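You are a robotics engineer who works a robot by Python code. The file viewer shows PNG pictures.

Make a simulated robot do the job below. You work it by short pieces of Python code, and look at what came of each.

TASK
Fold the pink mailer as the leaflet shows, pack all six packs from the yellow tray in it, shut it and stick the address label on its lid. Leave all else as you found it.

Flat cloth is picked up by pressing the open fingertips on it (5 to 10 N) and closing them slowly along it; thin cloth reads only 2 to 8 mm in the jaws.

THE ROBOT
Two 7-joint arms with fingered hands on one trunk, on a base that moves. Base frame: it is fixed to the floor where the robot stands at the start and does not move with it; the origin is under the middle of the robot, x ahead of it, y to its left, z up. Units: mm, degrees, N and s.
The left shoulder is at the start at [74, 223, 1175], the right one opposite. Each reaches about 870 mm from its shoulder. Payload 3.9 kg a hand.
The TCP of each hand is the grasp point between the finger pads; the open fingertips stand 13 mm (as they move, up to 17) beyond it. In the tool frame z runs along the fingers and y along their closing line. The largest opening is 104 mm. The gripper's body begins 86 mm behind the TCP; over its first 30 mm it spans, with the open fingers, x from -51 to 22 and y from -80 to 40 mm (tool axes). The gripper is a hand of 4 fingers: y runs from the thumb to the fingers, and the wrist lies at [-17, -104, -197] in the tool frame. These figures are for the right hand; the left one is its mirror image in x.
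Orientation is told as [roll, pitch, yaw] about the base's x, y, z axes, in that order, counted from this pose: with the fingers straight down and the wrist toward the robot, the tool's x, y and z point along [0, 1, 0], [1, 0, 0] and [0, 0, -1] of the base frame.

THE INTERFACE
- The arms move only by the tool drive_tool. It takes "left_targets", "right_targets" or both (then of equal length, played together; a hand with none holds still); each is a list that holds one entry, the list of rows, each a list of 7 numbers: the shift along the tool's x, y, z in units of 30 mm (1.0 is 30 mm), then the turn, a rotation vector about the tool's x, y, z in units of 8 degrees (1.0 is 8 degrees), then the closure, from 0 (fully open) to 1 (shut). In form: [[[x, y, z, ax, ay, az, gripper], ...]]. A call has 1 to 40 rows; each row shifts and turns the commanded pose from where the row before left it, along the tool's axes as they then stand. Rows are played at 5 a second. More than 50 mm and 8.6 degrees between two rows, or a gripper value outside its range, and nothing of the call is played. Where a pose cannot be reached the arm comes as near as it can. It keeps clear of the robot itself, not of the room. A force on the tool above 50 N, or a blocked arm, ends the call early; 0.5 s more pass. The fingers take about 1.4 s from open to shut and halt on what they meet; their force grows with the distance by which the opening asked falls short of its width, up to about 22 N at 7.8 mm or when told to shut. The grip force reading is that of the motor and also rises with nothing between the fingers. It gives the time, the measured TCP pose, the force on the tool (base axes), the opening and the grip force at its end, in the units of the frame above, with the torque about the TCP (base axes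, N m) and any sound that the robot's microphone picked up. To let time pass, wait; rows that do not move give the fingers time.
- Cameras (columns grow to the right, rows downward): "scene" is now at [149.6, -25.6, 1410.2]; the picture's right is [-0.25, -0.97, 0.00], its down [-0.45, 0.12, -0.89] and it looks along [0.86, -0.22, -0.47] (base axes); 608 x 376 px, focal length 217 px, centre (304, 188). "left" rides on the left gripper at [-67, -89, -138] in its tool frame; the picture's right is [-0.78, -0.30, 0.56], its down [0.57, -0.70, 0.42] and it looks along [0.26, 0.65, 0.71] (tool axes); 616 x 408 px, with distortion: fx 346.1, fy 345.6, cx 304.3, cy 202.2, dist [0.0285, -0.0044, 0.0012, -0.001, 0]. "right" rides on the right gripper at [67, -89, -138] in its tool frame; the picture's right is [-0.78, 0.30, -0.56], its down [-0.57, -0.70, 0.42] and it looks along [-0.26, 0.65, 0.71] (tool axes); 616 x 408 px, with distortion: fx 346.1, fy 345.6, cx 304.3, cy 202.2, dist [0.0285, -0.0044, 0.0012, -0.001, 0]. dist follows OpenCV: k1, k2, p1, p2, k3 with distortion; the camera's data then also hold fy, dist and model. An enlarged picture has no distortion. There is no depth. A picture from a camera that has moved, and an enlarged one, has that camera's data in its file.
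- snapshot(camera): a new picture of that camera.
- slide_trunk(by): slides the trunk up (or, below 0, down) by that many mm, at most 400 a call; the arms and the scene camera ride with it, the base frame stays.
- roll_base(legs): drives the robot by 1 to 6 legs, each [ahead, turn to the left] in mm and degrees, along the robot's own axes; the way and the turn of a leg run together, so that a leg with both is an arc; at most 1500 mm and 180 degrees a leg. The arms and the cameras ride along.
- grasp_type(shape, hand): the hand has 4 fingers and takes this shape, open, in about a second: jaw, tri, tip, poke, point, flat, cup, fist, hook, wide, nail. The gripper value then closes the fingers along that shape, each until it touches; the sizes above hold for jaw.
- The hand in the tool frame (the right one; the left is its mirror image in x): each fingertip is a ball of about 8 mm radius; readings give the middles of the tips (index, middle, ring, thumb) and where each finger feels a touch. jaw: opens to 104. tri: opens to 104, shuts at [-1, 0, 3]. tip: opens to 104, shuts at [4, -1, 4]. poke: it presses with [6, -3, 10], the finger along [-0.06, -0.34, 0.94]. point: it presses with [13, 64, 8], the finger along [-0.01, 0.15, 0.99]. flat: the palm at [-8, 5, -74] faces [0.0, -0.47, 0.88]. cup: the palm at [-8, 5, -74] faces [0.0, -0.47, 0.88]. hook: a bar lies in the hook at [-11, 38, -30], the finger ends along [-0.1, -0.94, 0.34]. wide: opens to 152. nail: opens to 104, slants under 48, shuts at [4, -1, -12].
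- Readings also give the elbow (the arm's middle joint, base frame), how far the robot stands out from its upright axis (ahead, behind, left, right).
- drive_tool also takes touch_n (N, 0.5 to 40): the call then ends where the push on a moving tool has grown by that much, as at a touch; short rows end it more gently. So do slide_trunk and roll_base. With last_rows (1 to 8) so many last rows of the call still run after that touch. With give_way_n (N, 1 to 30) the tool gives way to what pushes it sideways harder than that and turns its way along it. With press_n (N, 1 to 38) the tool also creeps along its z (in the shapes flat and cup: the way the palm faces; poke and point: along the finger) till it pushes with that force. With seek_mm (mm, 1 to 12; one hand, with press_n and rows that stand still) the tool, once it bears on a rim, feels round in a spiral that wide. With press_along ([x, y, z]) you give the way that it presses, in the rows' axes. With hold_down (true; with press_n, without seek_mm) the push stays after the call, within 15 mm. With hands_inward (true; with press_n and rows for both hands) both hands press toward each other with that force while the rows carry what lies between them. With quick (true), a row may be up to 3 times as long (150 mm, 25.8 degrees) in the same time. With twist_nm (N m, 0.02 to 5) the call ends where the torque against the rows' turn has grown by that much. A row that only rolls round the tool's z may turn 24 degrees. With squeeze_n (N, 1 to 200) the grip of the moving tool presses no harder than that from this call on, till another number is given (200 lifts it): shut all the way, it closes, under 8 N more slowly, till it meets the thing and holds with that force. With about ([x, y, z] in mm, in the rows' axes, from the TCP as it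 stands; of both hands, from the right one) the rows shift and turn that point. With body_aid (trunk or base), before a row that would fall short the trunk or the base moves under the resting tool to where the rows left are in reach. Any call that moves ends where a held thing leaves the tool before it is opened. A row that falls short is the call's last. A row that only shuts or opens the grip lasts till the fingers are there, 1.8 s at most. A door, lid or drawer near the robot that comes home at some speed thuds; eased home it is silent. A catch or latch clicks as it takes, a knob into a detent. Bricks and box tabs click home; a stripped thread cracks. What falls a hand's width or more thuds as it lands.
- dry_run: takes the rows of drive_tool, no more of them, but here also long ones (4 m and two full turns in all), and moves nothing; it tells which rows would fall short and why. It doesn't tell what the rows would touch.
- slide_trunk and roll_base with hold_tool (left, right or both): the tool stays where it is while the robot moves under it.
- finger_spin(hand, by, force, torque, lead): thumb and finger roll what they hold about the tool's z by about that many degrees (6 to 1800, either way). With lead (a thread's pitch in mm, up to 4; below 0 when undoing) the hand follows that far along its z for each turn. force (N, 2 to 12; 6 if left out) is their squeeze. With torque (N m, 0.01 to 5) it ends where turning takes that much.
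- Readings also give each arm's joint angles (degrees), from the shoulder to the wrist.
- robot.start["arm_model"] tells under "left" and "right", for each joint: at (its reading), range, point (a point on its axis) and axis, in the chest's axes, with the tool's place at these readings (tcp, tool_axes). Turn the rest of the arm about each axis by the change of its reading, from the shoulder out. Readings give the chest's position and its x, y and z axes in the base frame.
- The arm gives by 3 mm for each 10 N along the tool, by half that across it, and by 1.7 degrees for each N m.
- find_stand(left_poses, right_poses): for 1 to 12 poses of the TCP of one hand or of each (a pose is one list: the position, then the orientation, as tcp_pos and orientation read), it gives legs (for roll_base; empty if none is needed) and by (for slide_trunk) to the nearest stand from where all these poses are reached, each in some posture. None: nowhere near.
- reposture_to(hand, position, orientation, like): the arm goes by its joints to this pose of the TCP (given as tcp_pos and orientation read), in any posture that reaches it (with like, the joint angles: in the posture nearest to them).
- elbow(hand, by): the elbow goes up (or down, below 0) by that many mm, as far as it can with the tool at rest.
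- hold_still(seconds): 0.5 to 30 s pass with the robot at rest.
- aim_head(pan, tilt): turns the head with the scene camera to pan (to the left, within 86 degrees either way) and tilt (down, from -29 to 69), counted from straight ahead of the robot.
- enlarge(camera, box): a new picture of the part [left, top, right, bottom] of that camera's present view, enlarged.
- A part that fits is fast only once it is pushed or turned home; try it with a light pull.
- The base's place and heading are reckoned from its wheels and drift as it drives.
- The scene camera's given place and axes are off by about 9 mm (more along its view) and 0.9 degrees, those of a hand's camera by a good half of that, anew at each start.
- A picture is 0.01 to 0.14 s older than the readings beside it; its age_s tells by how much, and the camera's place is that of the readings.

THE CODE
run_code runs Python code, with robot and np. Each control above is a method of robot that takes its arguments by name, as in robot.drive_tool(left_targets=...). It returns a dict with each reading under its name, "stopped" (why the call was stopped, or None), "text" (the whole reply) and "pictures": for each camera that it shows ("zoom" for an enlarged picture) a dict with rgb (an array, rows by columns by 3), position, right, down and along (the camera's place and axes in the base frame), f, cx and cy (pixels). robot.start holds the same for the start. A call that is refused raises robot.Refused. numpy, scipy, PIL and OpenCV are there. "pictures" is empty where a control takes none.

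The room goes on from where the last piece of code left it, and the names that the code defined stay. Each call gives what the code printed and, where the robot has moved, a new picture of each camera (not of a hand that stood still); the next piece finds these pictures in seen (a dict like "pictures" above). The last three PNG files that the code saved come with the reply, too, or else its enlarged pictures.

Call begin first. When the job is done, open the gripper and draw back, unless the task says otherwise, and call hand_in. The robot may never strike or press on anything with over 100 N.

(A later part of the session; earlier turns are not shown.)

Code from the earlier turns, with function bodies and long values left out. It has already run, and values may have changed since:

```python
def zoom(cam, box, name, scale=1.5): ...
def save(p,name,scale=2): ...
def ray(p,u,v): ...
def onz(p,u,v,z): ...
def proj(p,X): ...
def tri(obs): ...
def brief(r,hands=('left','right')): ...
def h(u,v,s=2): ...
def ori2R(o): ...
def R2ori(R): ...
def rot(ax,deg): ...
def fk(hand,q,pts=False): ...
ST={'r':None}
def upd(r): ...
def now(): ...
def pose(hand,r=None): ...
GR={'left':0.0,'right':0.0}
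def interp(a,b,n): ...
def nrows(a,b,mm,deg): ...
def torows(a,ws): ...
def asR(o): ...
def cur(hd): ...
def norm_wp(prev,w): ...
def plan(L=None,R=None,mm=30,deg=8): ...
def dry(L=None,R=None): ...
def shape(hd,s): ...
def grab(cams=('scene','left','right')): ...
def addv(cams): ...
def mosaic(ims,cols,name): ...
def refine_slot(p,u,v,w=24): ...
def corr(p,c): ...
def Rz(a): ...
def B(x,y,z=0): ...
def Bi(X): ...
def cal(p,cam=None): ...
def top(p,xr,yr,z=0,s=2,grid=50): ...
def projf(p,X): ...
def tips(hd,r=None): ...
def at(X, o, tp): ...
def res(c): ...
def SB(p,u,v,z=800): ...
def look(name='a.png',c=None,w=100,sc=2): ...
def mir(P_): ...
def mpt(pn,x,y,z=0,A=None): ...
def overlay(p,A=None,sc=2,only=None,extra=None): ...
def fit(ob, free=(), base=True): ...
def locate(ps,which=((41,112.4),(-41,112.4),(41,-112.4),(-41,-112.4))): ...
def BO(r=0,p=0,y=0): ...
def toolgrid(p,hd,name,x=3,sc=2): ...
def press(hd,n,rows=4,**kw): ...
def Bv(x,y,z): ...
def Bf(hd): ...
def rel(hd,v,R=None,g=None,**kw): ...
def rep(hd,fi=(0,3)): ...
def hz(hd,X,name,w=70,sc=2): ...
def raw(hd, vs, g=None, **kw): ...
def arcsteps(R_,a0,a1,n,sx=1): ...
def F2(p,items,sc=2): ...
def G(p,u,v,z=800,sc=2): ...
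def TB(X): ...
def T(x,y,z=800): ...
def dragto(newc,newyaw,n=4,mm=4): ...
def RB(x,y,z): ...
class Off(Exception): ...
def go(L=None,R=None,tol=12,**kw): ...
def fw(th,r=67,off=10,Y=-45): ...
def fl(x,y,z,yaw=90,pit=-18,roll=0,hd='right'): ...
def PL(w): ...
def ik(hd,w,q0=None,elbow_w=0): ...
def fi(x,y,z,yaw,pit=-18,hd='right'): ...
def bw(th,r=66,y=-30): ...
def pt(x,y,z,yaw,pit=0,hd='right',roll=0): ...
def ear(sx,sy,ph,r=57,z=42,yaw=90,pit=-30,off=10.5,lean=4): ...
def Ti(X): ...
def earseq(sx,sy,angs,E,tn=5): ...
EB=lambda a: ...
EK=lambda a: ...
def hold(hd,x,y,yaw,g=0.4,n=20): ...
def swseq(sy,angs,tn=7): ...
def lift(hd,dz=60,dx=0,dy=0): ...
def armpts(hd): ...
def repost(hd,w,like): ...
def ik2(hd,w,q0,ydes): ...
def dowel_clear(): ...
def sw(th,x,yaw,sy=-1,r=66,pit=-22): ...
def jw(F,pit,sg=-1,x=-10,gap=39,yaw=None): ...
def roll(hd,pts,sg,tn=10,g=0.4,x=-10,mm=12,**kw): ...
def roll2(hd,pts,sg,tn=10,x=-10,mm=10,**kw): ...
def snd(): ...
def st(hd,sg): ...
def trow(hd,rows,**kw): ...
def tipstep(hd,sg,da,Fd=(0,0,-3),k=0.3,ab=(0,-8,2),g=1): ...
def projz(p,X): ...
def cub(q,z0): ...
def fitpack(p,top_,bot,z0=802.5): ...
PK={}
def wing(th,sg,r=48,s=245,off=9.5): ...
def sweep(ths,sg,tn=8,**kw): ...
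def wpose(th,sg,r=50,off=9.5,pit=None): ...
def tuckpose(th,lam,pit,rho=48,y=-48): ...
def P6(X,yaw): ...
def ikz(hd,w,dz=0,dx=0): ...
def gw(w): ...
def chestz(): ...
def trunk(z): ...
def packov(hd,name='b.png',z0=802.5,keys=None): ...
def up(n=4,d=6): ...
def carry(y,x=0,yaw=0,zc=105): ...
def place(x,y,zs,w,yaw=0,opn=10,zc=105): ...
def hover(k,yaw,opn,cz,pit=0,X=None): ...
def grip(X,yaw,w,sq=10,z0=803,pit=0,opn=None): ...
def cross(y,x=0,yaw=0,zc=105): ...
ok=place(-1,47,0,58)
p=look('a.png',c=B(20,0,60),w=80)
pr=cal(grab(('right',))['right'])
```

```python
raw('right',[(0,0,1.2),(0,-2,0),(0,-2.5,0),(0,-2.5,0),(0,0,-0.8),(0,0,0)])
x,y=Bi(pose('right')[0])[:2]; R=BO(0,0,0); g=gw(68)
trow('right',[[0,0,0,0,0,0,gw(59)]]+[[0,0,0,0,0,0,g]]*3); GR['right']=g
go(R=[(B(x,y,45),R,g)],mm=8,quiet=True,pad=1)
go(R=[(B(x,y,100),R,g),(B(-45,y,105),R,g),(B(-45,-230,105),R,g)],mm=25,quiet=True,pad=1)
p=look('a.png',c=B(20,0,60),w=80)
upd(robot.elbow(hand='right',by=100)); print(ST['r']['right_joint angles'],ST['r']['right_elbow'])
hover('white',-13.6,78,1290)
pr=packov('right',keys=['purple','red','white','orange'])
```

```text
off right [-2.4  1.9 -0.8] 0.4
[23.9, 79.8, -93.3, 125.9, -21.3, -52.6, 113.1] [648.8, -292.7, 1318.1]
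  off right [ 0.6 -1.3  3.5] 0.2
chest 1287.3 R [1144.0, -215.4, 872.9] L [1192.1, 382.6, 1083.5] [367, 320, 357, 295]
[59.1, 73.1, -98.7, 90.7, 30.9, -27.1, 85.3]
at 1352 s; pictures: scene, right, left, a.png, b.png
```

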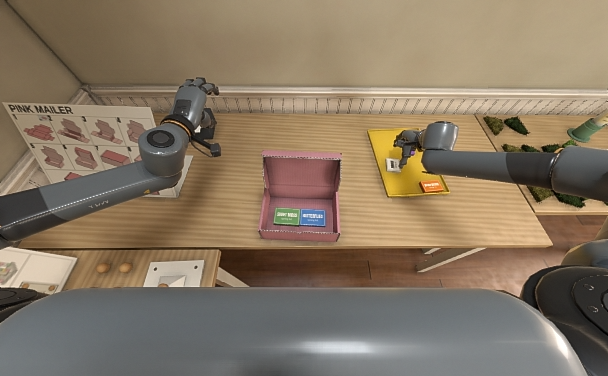

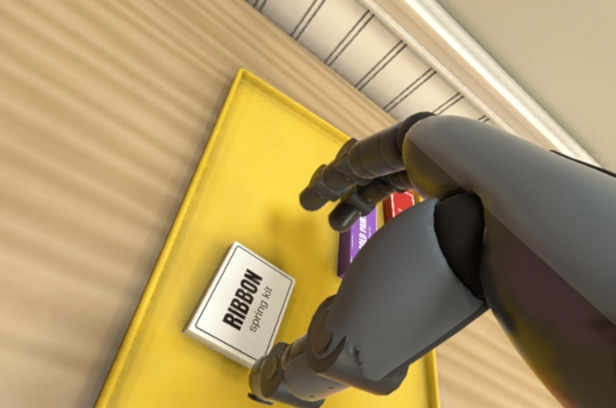

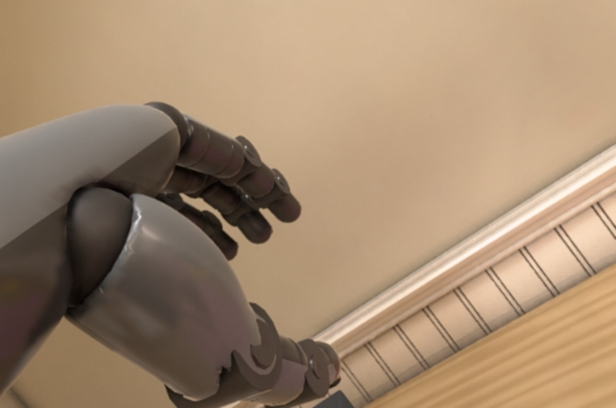

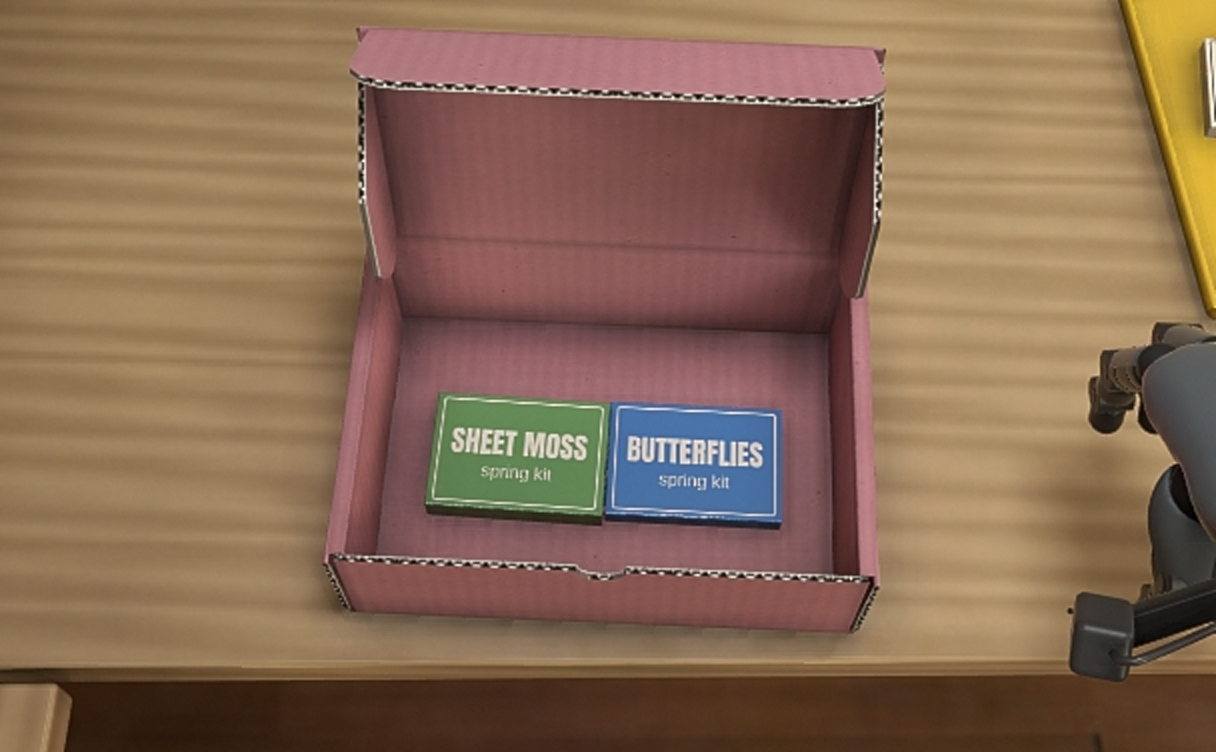

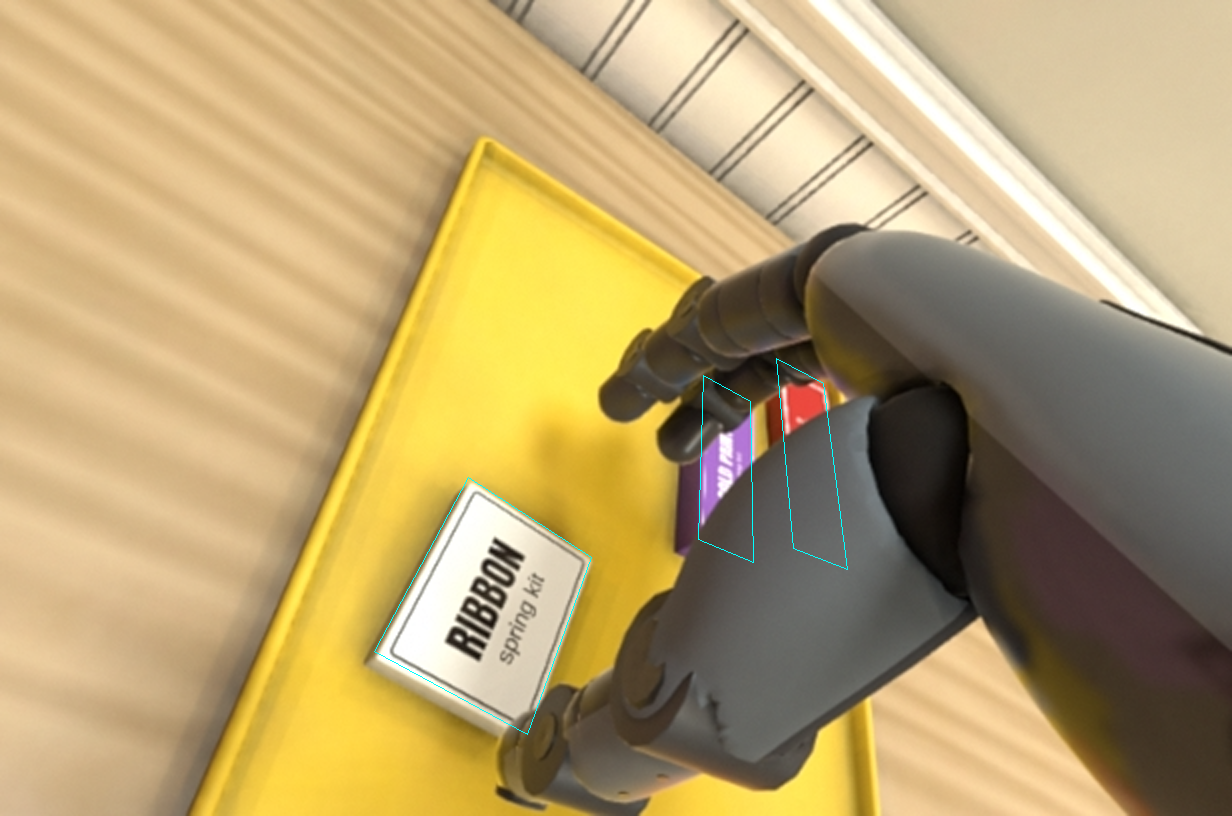

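```python
grip(PK['white'],-13.6,60,pit=-0.5)
up()
pr=grab(('right',))['right']; save(pr,'b.png')
def tostage(yaw=0):
    P,R=pose('right')
    go(R=[(np.r_[P[:2],880],R,1),(B(40,-250,90),BO(0,0,yaw),1)],mm=25,deg=7,quiet=True)
    d=1382-chestz()
    if abs(d)>10:
        upd(robot.slide_trunk(by=float(d),hold_tool='right'))
    print('stage',ST['r']['stopped'],chestz(),np.round(Bi(pose('right')[0])),ST['r']['right_joint angles'],ST['r']['right_width'])
tostage()
assert ST['r']['right_joint angles'][5]<0
cross(-46,-2)
p=look('a.png',c=B(20,0,60),w=80)
```

```text
down [1144.2 -215.7  816.5] [ 0.4 -0.1 -0.3] [None, [-8.9, 46.8, 12.9], None, None] True
shut 55.0 10.0 [-0.8 -0.   2.5] [[10.0, 30.0, 3.3], [-10.5, 30.8, 4.2], None, [-0.7, -31.1, 4.7]] [50.9, 65.9, -94.5, 80.9, 22.9, -23.9, 89.6]
up 55.0 10.2 [-0.05, 0.34, -0.13] [[9.6, 30.2, 4.5], [-11.2, 29.6, 3.7], None, [-0.5, -30.4, 2.5]] None []
stage None 1379.9 [  38. -250.   92.] [34.8, 76.9, -94.7, 115.0, -11.4, -43.3, 110.8] 54.9
R [956.2 122.5 903.4] [-0.1  0.  -8.5] F [ 0.7 -0.3 -0.9] w 53.6 ff 9.6 elb [ 756.8 -195.9 1207.9]
  > right_touch: [[10.5, 29.1, 3.5], [-10.9, 29.8, 3.6], -, [-1.3, -30.2, 3.3]]
at 1368 s; pictures: scene, right, left, b.png, a.png
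```

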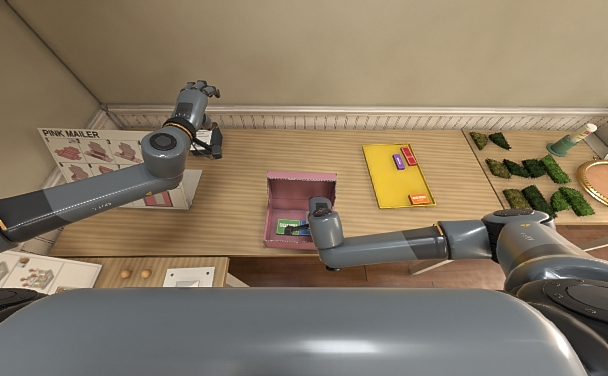

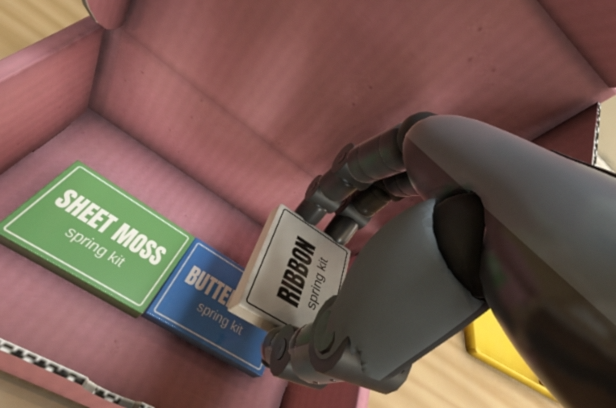

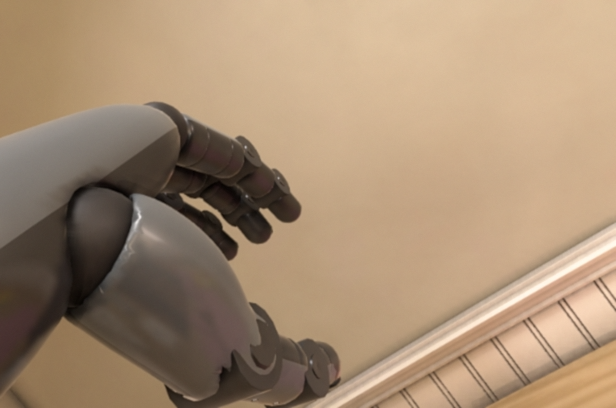

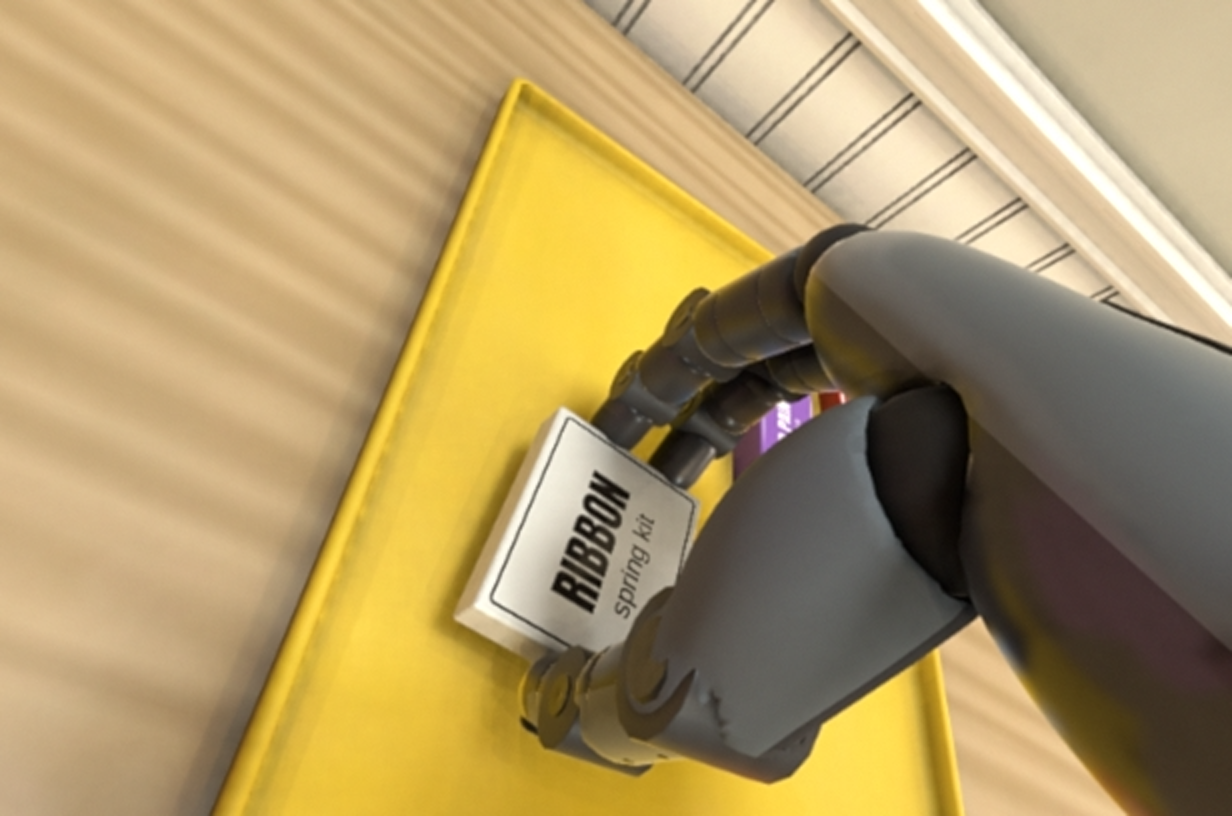

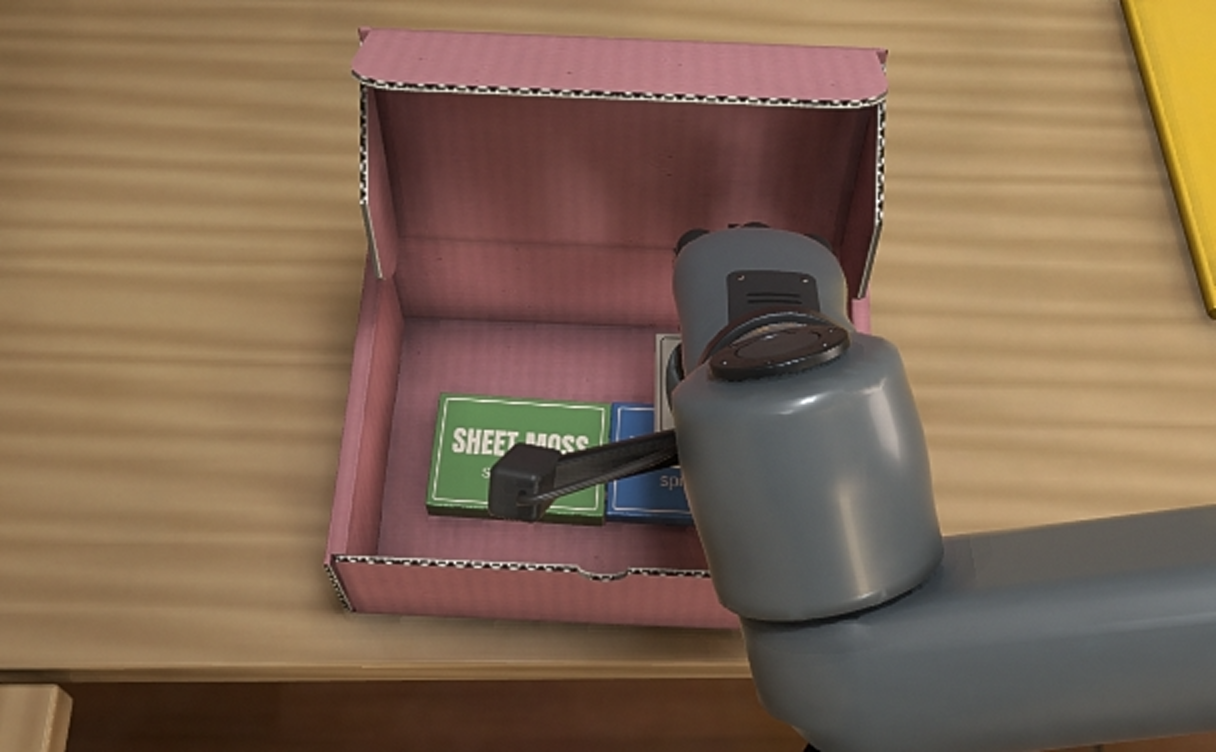

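```python
ok=place(0,-48,11,59)
p=look('a.png',c=B(20,0,60),w=80)
if ok:
    hover('purple',-0.6,98,1190,pit=-0.5)
    pr=packov('right',keys=['purple','red','orange'])
```

```text
down [  0.5 -48.8  25.4] [ 0.2 -0.5  1.2] [[10.6, 28.6, 4.1], [-11.4, 29.7, 3.2], None, [0.0, -30.5, 3.6]] stopped in row 7 (right hand): the force on the tool changed by as much as was asked; the commanded pose now lies on the row's line, as far along as the tool got
open 71.1 None []
  off right [-1.6 -3.1 -1.8] 0.2
chest 1190.8 R [1224.7, -308.6, 870.7] L [1193.0, 381.4, 979.2] [287, 226, 282, 209]
[77.9, 65.9, -104.6, 62.9, 112.2, -24.6, 0.7]
at 1385 s; pictures: scene, right, left, a.png, b.png
```

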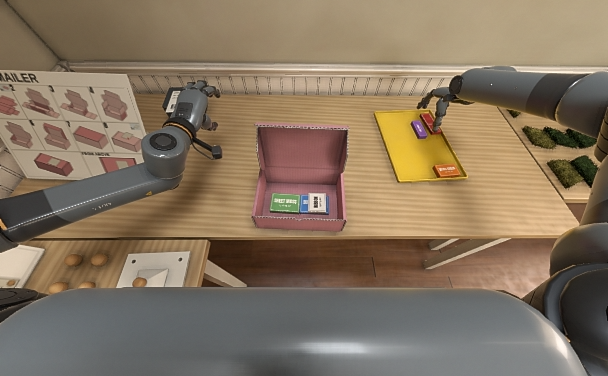

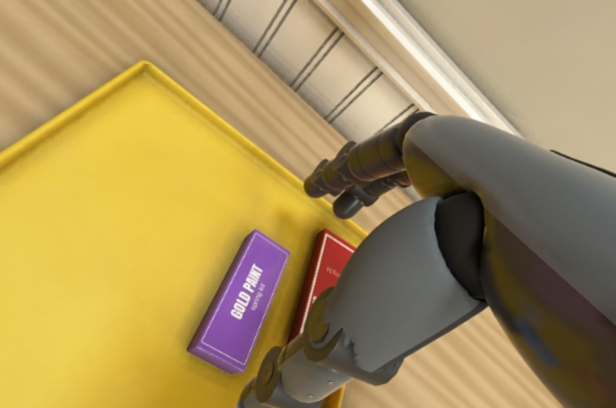

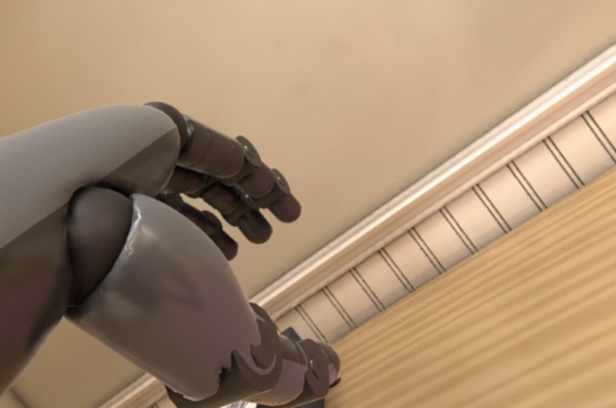

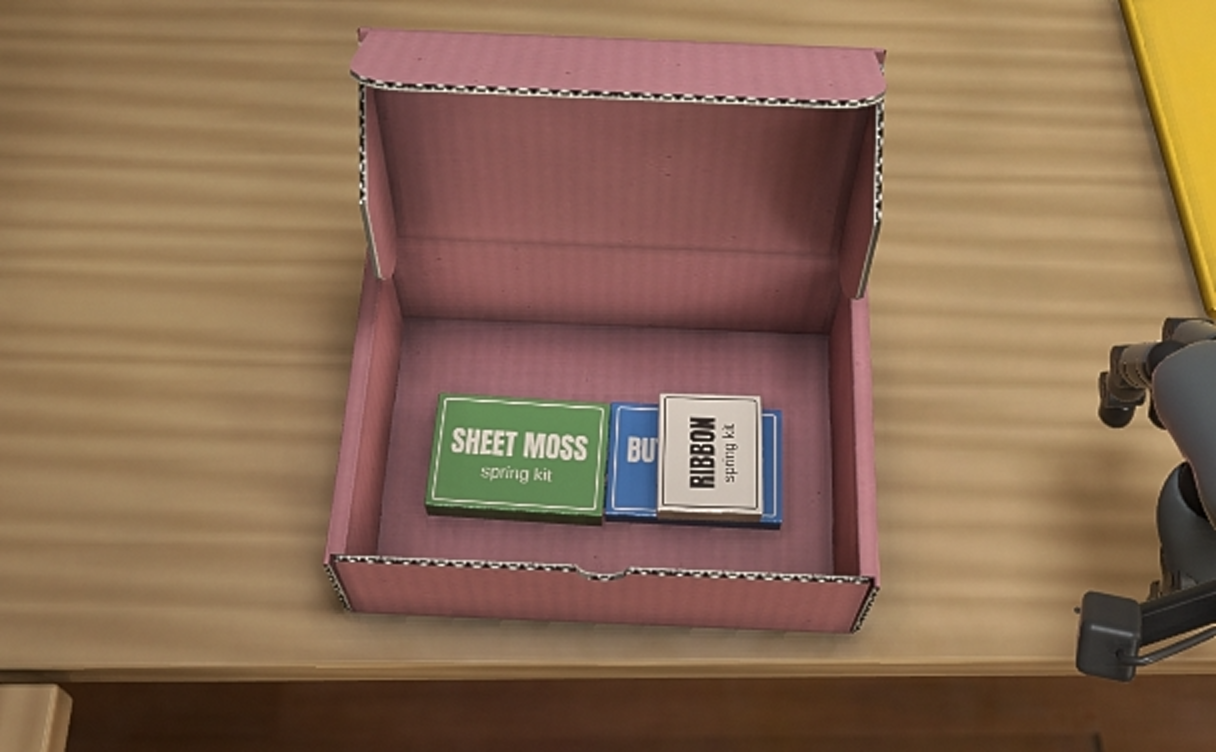

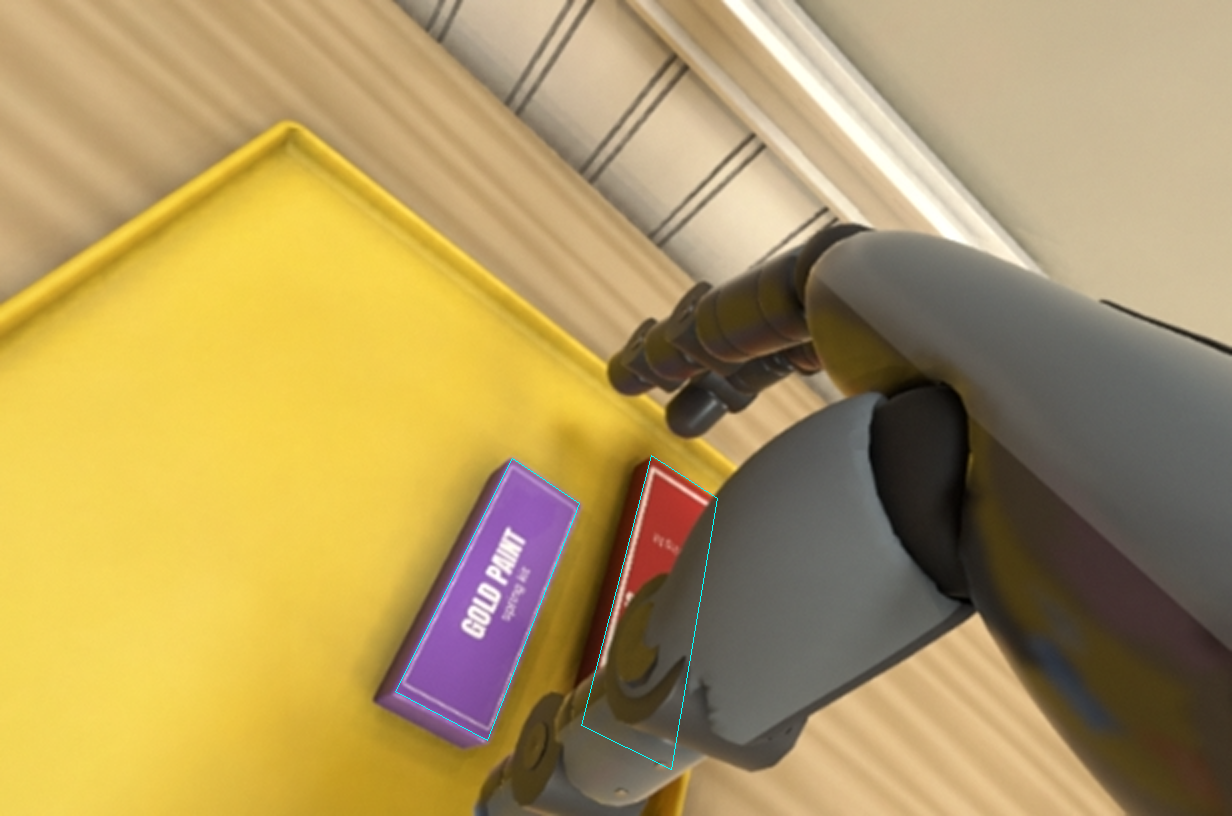

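```python
grip(PK['purple'],-0.6,79,pit=-0.5,opn=98,sq=8)
up()
pr=grab(('right',))['right']; save(pr,'b.png')
tostage()
p=look('a.png',c=B(20,-100,60),w=80)
```

```text
down [1225.3 -305.8  815.2] [ 0.4  0.3 -0.2] None True
shut 78.1 7.6 [0.1 0.2 2. ] [[11.1, 38.9, 3.5], [-11.9, 42.9, 8.2], None, [0.5, -42.9, 2.9]] [70.4, 59.6, -100.0, 55.2, 112.7, -22.5, -3.4]
up 74.8 8.1 [0.06, -0.06, -0.16] [[10.9, 38.7, 3.6], [-11.0, 39.0, 4.3], None, [1.3, -39.9, 2.9]] None []
stage None 1379.7 [  40. -251.   89.] [66.1, 72.0, -130.5, 112.9, -15.7, -42.8, 133.8] 76.2
at 1398 s; pictures: scene, right, left, b.png, a.png
```

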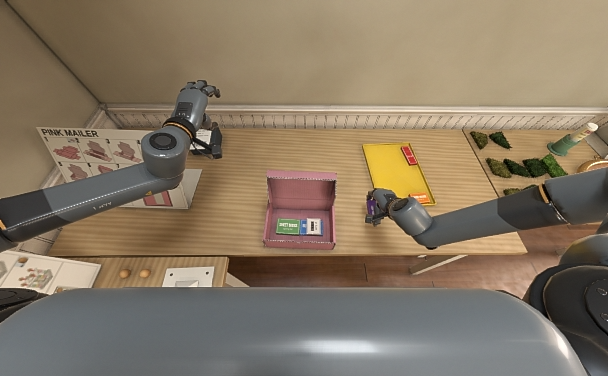

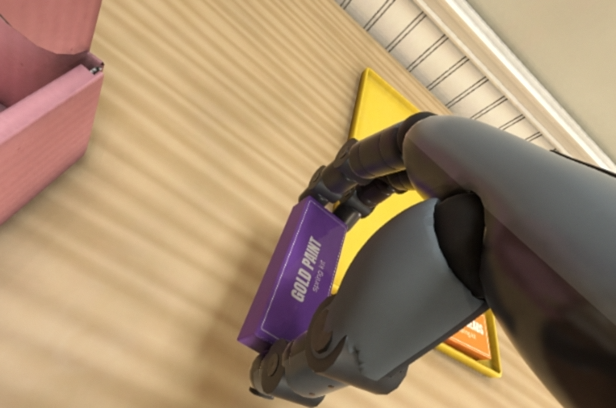

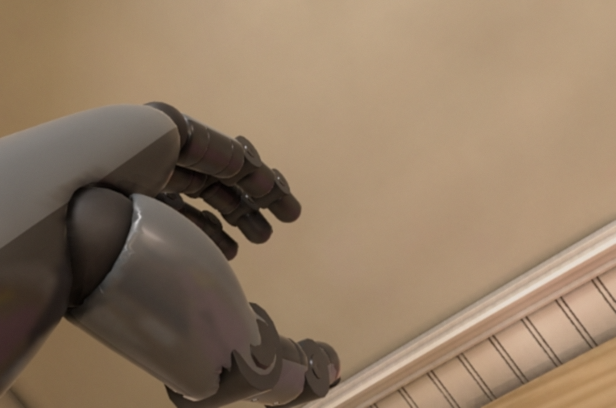

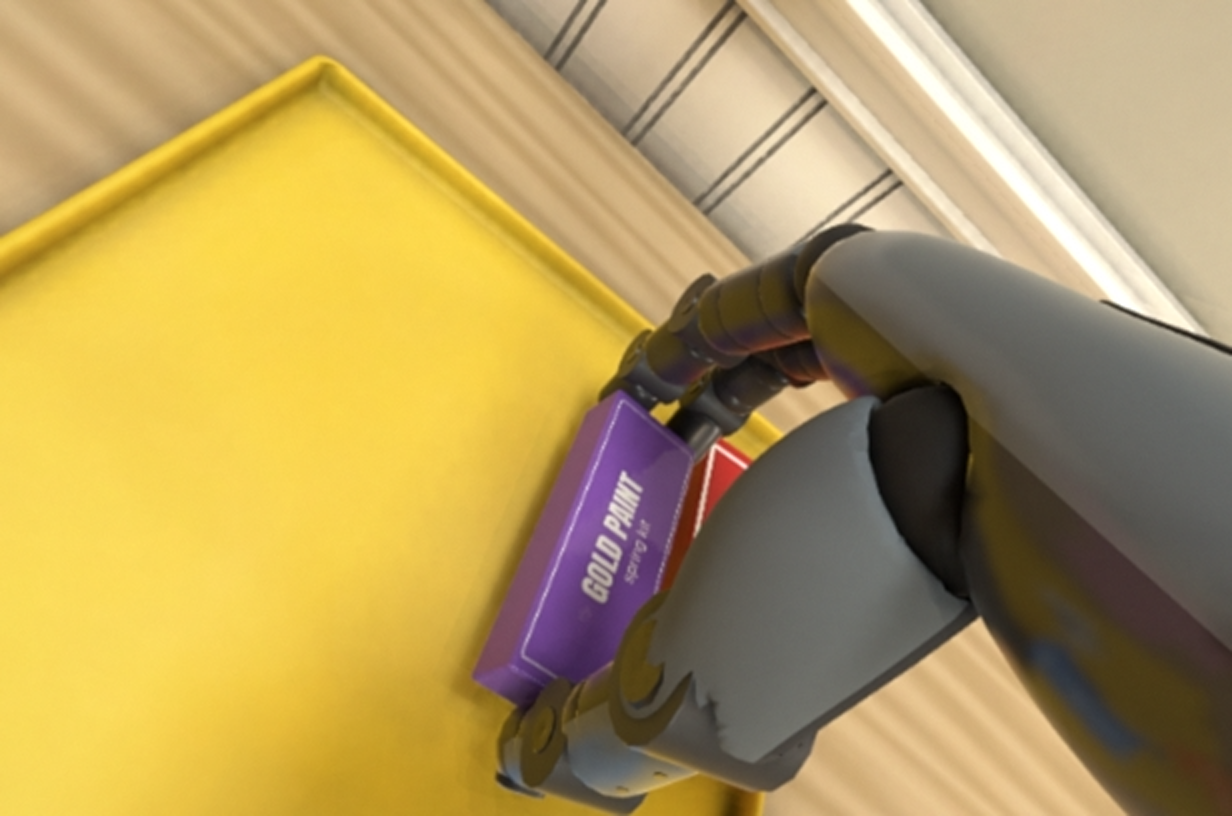

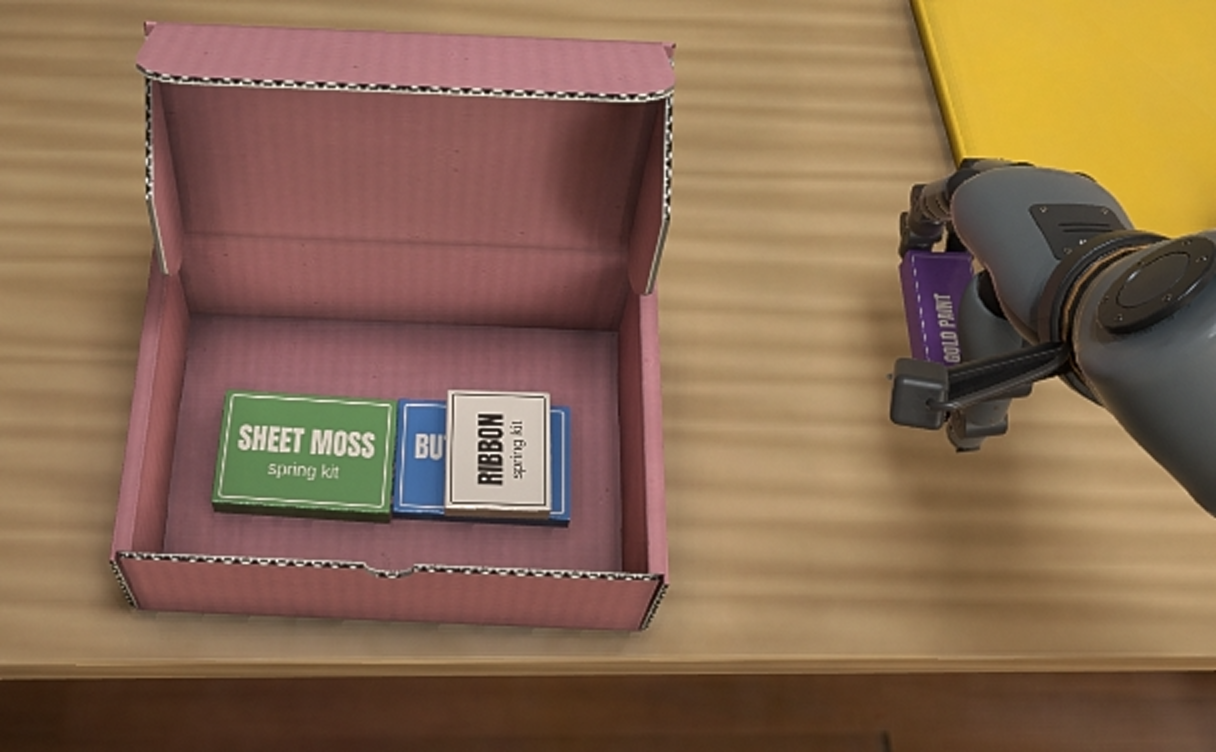

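```python
go(R=[(B(-20,-232,107),BO(0,0,0),1),(B(-50,-200,107),BO(0,0,0),1),(B(-50,-48,107),BO(0,0,0),1),(B(0,-48,102),BO(0,0,0),1)],mm=20,pad=1)
pr=grab(('right',))['right']; save(pr,'b.png')
ok=place(0,-48,22.5,78,opn=8)
p=look('a.png',c=B(20,0,60),w=80)
```

```text
R [959.7 117.9 905.6] [-0.2 -0.1 -8.6] F [ 0.4 -0.8 -0.1] w 77.9 ff 7.8 elb [ 817.5 -187.3 1266. ]
  > right_touch: [[11.5, 38.9, 3.7], [-11.6, 39.2, 3.5], -, [-0.2, -41.7, 2.7]]
down [  0.4 -47.9  34.9] [0.1 0.  0. ] [[11.0, 39.8, 4.1], [-10.7, 38.7, 4.5], None, [0.1, -41.0, 2.2]] stopped in row 8 (right hand): the force on the tool changed by as much as was asked; the commanded pose now lies on the row's line, as far along as the tool got
open 87.3 None []
at 1413 s; pictures: scene, right, b.png, a.png
```

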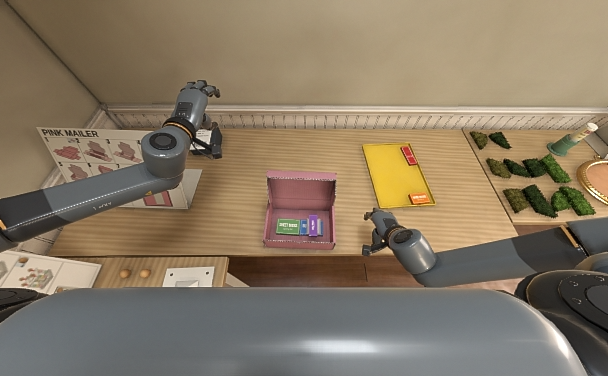

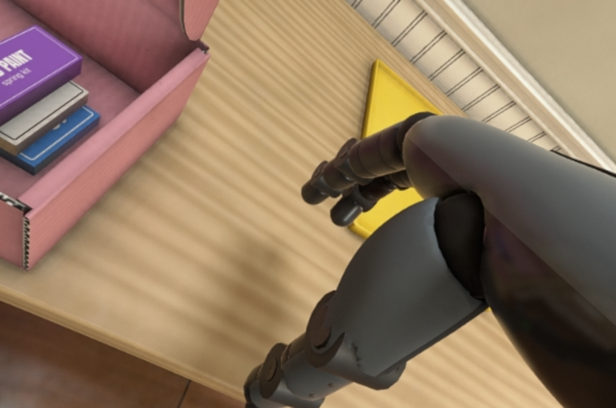

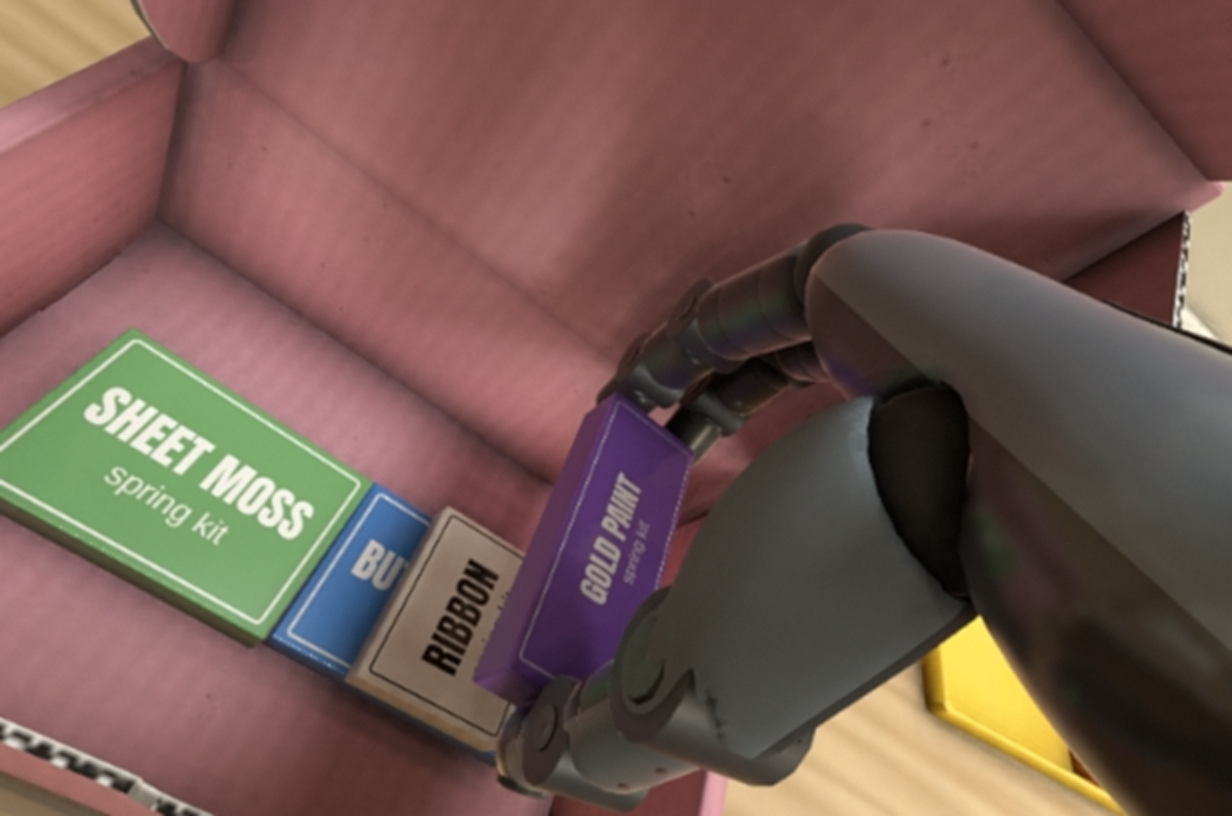

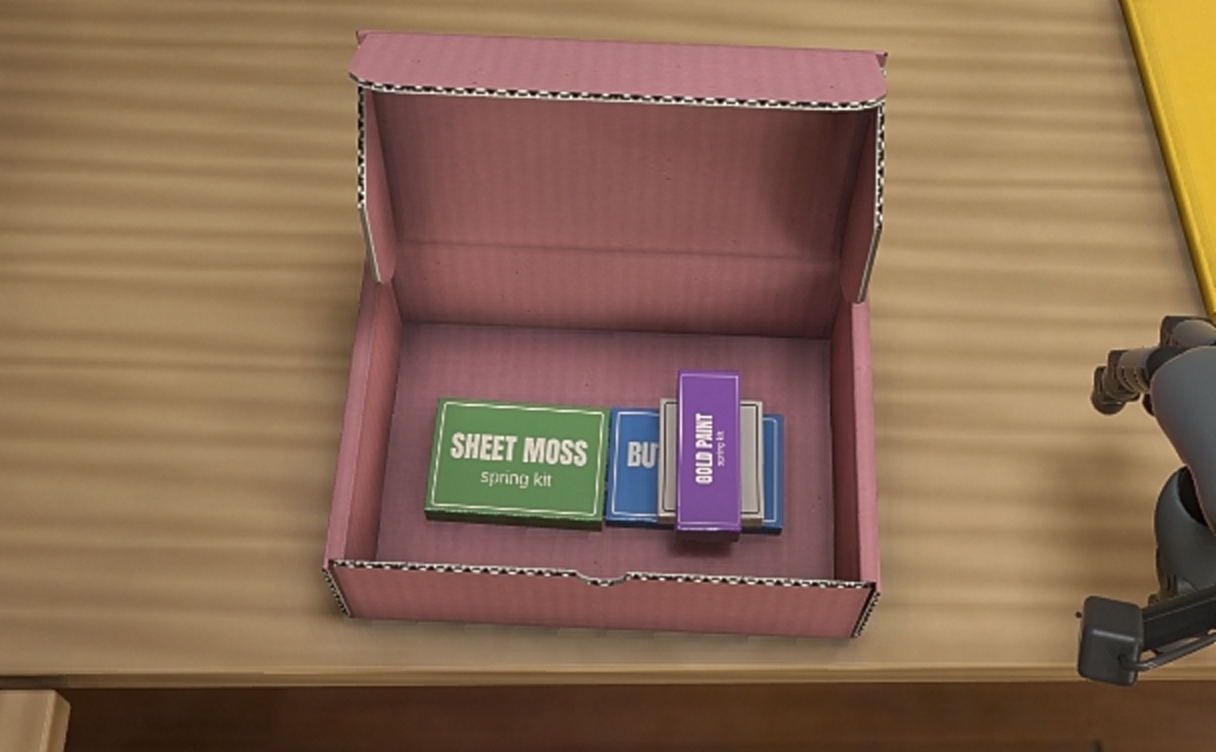

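```python
hover('red',2.4,25,1190,X=np.array([1230,-364.]))
R=ori2R([0,0,2.4]); g=gw(25)
go(R=[(np.array([1230,-364.5,840]),R,g)],quiet=True,pad=1)
go(R=[(np.array([1230,-364.5,822]),R,g)],touch_n=2.0,mm=3,quiet=True)
print(np.round(pose('right')[0],1),ST['r']['right_ft_force'],ST['r'].get('right_touch'),ST['r']['right_joint angles'])
pr=packov('right','a.png',keys=['red'])
def wrow(v,g,az=0): 
    t=pose('right')[1].T@np.array(v,float)/30; return [*map(float,t),0,0,az/8,g]
trow('right',[wrow((0,0,0),g)]*4+[wrow((-2,2,0),g)]*6+[wrow((0,0,0),g)]*2,press_n=4)
print(np.round(pose('right')[0],1),ST['r']['right_ft_force'],ST['r'].get('right_touch'),ST['r']['stopped'])
pr=packov('right',keys=['red'])
```

```text
chest 1190.0 R [1229.3, -363.8, 872.0] L [1192.8, 382.0, 978.3] [287, 225, 282, 209]
[68.7, 50.2, -136.7, 15.4, 17.2, 44.2, 117.0]
  off right [-4.1  1.7 14.7] 0.4
time: 1420.7
left_tcp_pos: [1192.7, 381.9, 978.1]
left_orientation: [-0.1, -45.2, -9.9]
left_ft_force: [-0.4, -0.1, -0.6]
left_torque: [-0.02, 0.02, -0.03]
left_width: 60.6
left_finger_force: 0.0
left_shape: jaw
left_fingertips: [[-10.1, 37.9, 4.5], [11.2, 39.6, 3.9], [32.8, 38.5, 0.2], [0.3, -39.6, 2.6]]
left_joint angles: [19.3, 76.2, -49.4, 118.2, -36.5, -43.2, 110.7]
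left_elbow: [769.4, 696.3, 1112.5]
right_tcp_pos: [1225.9, -362.8, 854.7]
right_orientation: [0.0, -0.3, 2.6]
right_ft_force: [-0.8, -0.7, 0.5]
right_torque: [-0.01, -0.03, 0.0]
right_width: 27.1
right_finger_force: 0.1
right_shape: tri
right_fingertips: [[8.8, 21.1, 3.9], [-11.4, 21.4, 3.6], [-29.6, -6.1, -53.7], [0.1, -21.1, 3.1]]
right_joint angles: [70.6, 50.2, -145.3, 20.6, 27.8, 41.1, 112.9]
right_elbow: [839.2, -199.8, 1142.5]
right hand out of reach, approached as far as the arm can: row 2 (row 2: joint 3 at its end (1 is at the shoulder); short by 17.0 mm and 0.0 degrees)
right joints allow a turn about the tool's z of: [20.0, 0.0]
trunk travel left (down, up): [-642.0, 298.0]
robot x, y, heading: [564.0, 221.4, -6.3]
stands out: [785.0, 236.0, 565.0, 624.0]
chest position: [563.5, 221.0, 1187.7]
chest axes: [[0.9936, -0.113, 0.0001], [0.113, 0.9936, 0.0], [-0.0001, 0.0, 1.0]]
head pan, tilt: [0.0, 58.1]
Traceback (most recent call last):
  File "code181", line 4, in <module>
    go(R=[(np.array([1230,-364.5,840]),R,g)],quiet=True,pad=1)
    ~~^^^^^^^^^^^^^^^^^^^^^^^^^^^^^^^^^^^^^^^^^^^^^^^^^^^^^^^^
  File "code39", line 11, in go
    if (e>tol and 'press_n' not in kw) or ea>5: print(r['text']); raise Off(k)
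                                                                  ^^^^^^^^^^^^
Off: right
at 1421 s; pictures: scene, right, left
```

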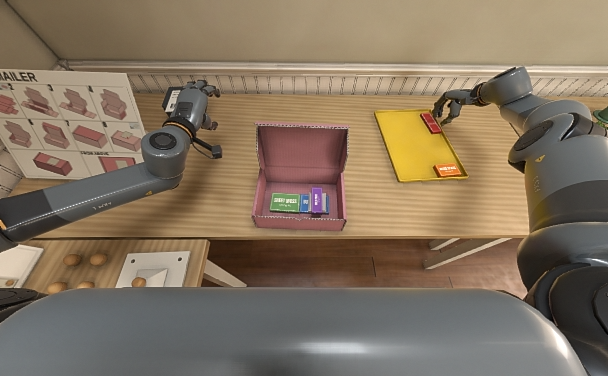

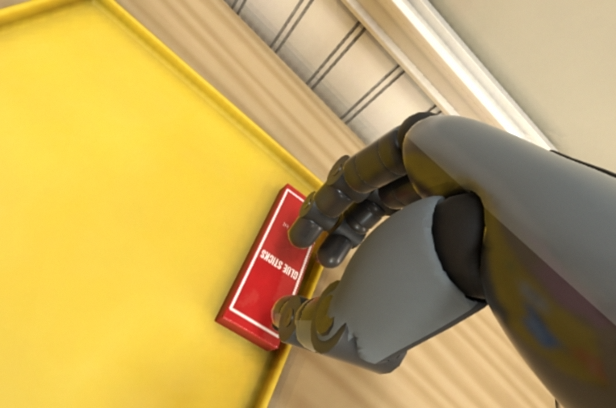

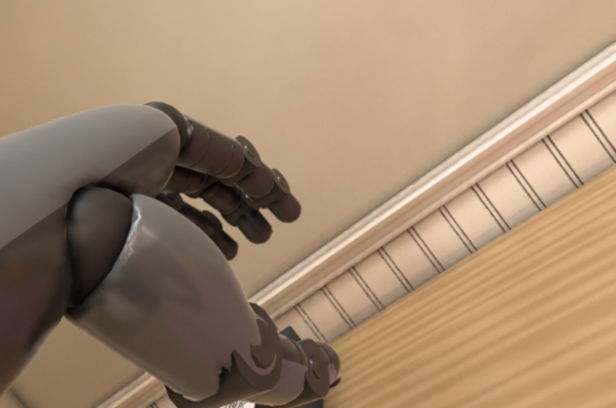

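```python
R=ori2R([0,0,-3]); g=gw(25)
go(R=[(np.array([1215,-360,945]),R,g)],quiet=True,tol=25)
go(L=[(T(300,270,1030),ori2R([0,-45,-10]),0.4)],quiet=True)
trunk(1108); print(ST['r']['right_joint angles'],ST['r']['right_elbow'],ST['r']['left_elbow'])
dry(R=[(np.array([1228,-364,845]),R,g),(np.array([1228,-364,822]),R,g),(np.array([1200,-330,822]),R,g)])
```

```text
chest 1107.9 R [1215.8, -359.9, 870.0] L [1192.7, 382.1, 955.6] [237, 165, 248, 166]
[89.8, 66.7, -137.9, 45.3, -3.4, 33.9, 131.1] [808.9, -233.0, 1167.4] [769.0, 700.5, 1070.4]
every row is in reach
right fingertips at the last pose, as now bent (base frame): [[1222.0, -321.0, 818.0], [1221.0, -341.0, 818.0], [1192.0, -359.0, 876.0], [1180.0, -328.0, 819.0]]
at 1424 s; pictures: scene, right, left
```

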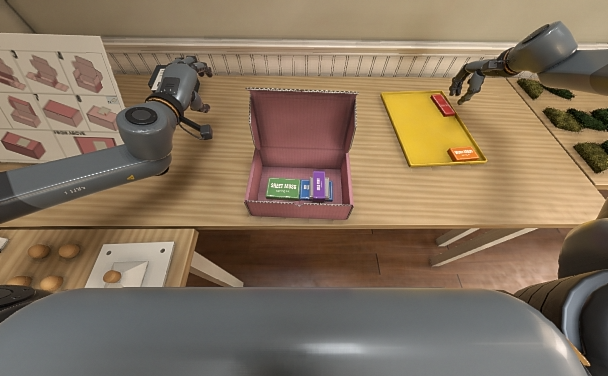

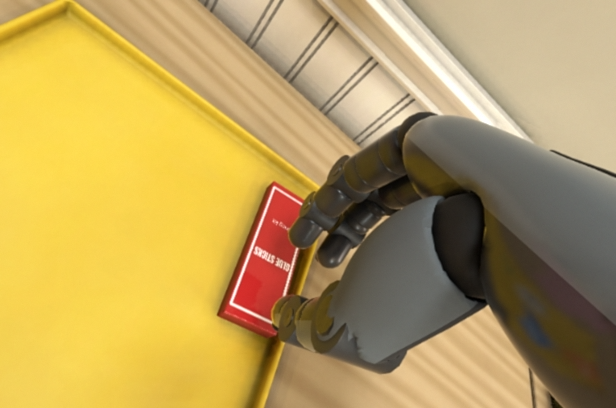

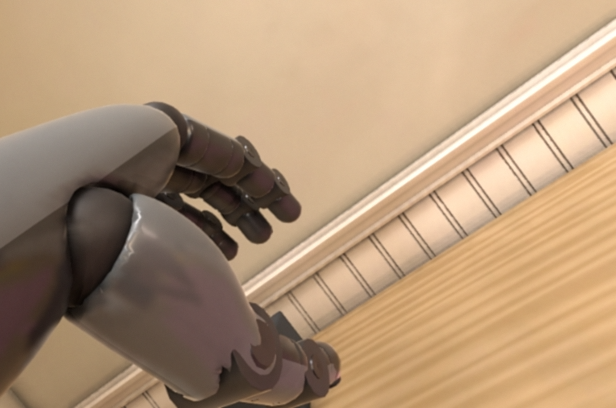

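```python
go(R=[(np.array([1229,-363.5,842]),R,g)],quiet=True,pad=1)
go(R=[(np.array([1229,-363.5,822]),R,g)],touch_n=2.0,mm=3,quiet=True)
print(np.round(pose('right')[0],1),ST['r']['right_ft_force'],ST['r'].get('right_touch'),ST['r']['right_joint angles'])
pr=packov('right','a.png',keys=['red'])
def wrow(v,g,az=0): 
    t=pose('right')[1].T@np.array(v,float)/30; return [*map(float,t),0,0,az/8,g]
trow('right',[wrow((0,0,0),g)]*4+[wrow((-2,2,0),g)]*6+[wrow((0,0,0),g)]*2,press_n=4)
print(np.round(pose('right')[0],1),ST['r']['right_ft_force'],ST['r'].get('right_touch'),ST['r']['stopped'])
pr=packov('right',keys=['red'])
```

```text
[1230.2 -362.7  828.1] [1.0, 0.1, 0.2] None [81.3, 61.5, -130.5, 33.7, -4.8, 37.9, 131.4]
[1217.9 -351.8  828.4] [0.0, -0.9, 3.7] [[10.3, 20.4, 12.3], [-11.2, 18.0, 11.7], None, None] None
at 1430 s; pictures: scene, right, a.png, b.png
```

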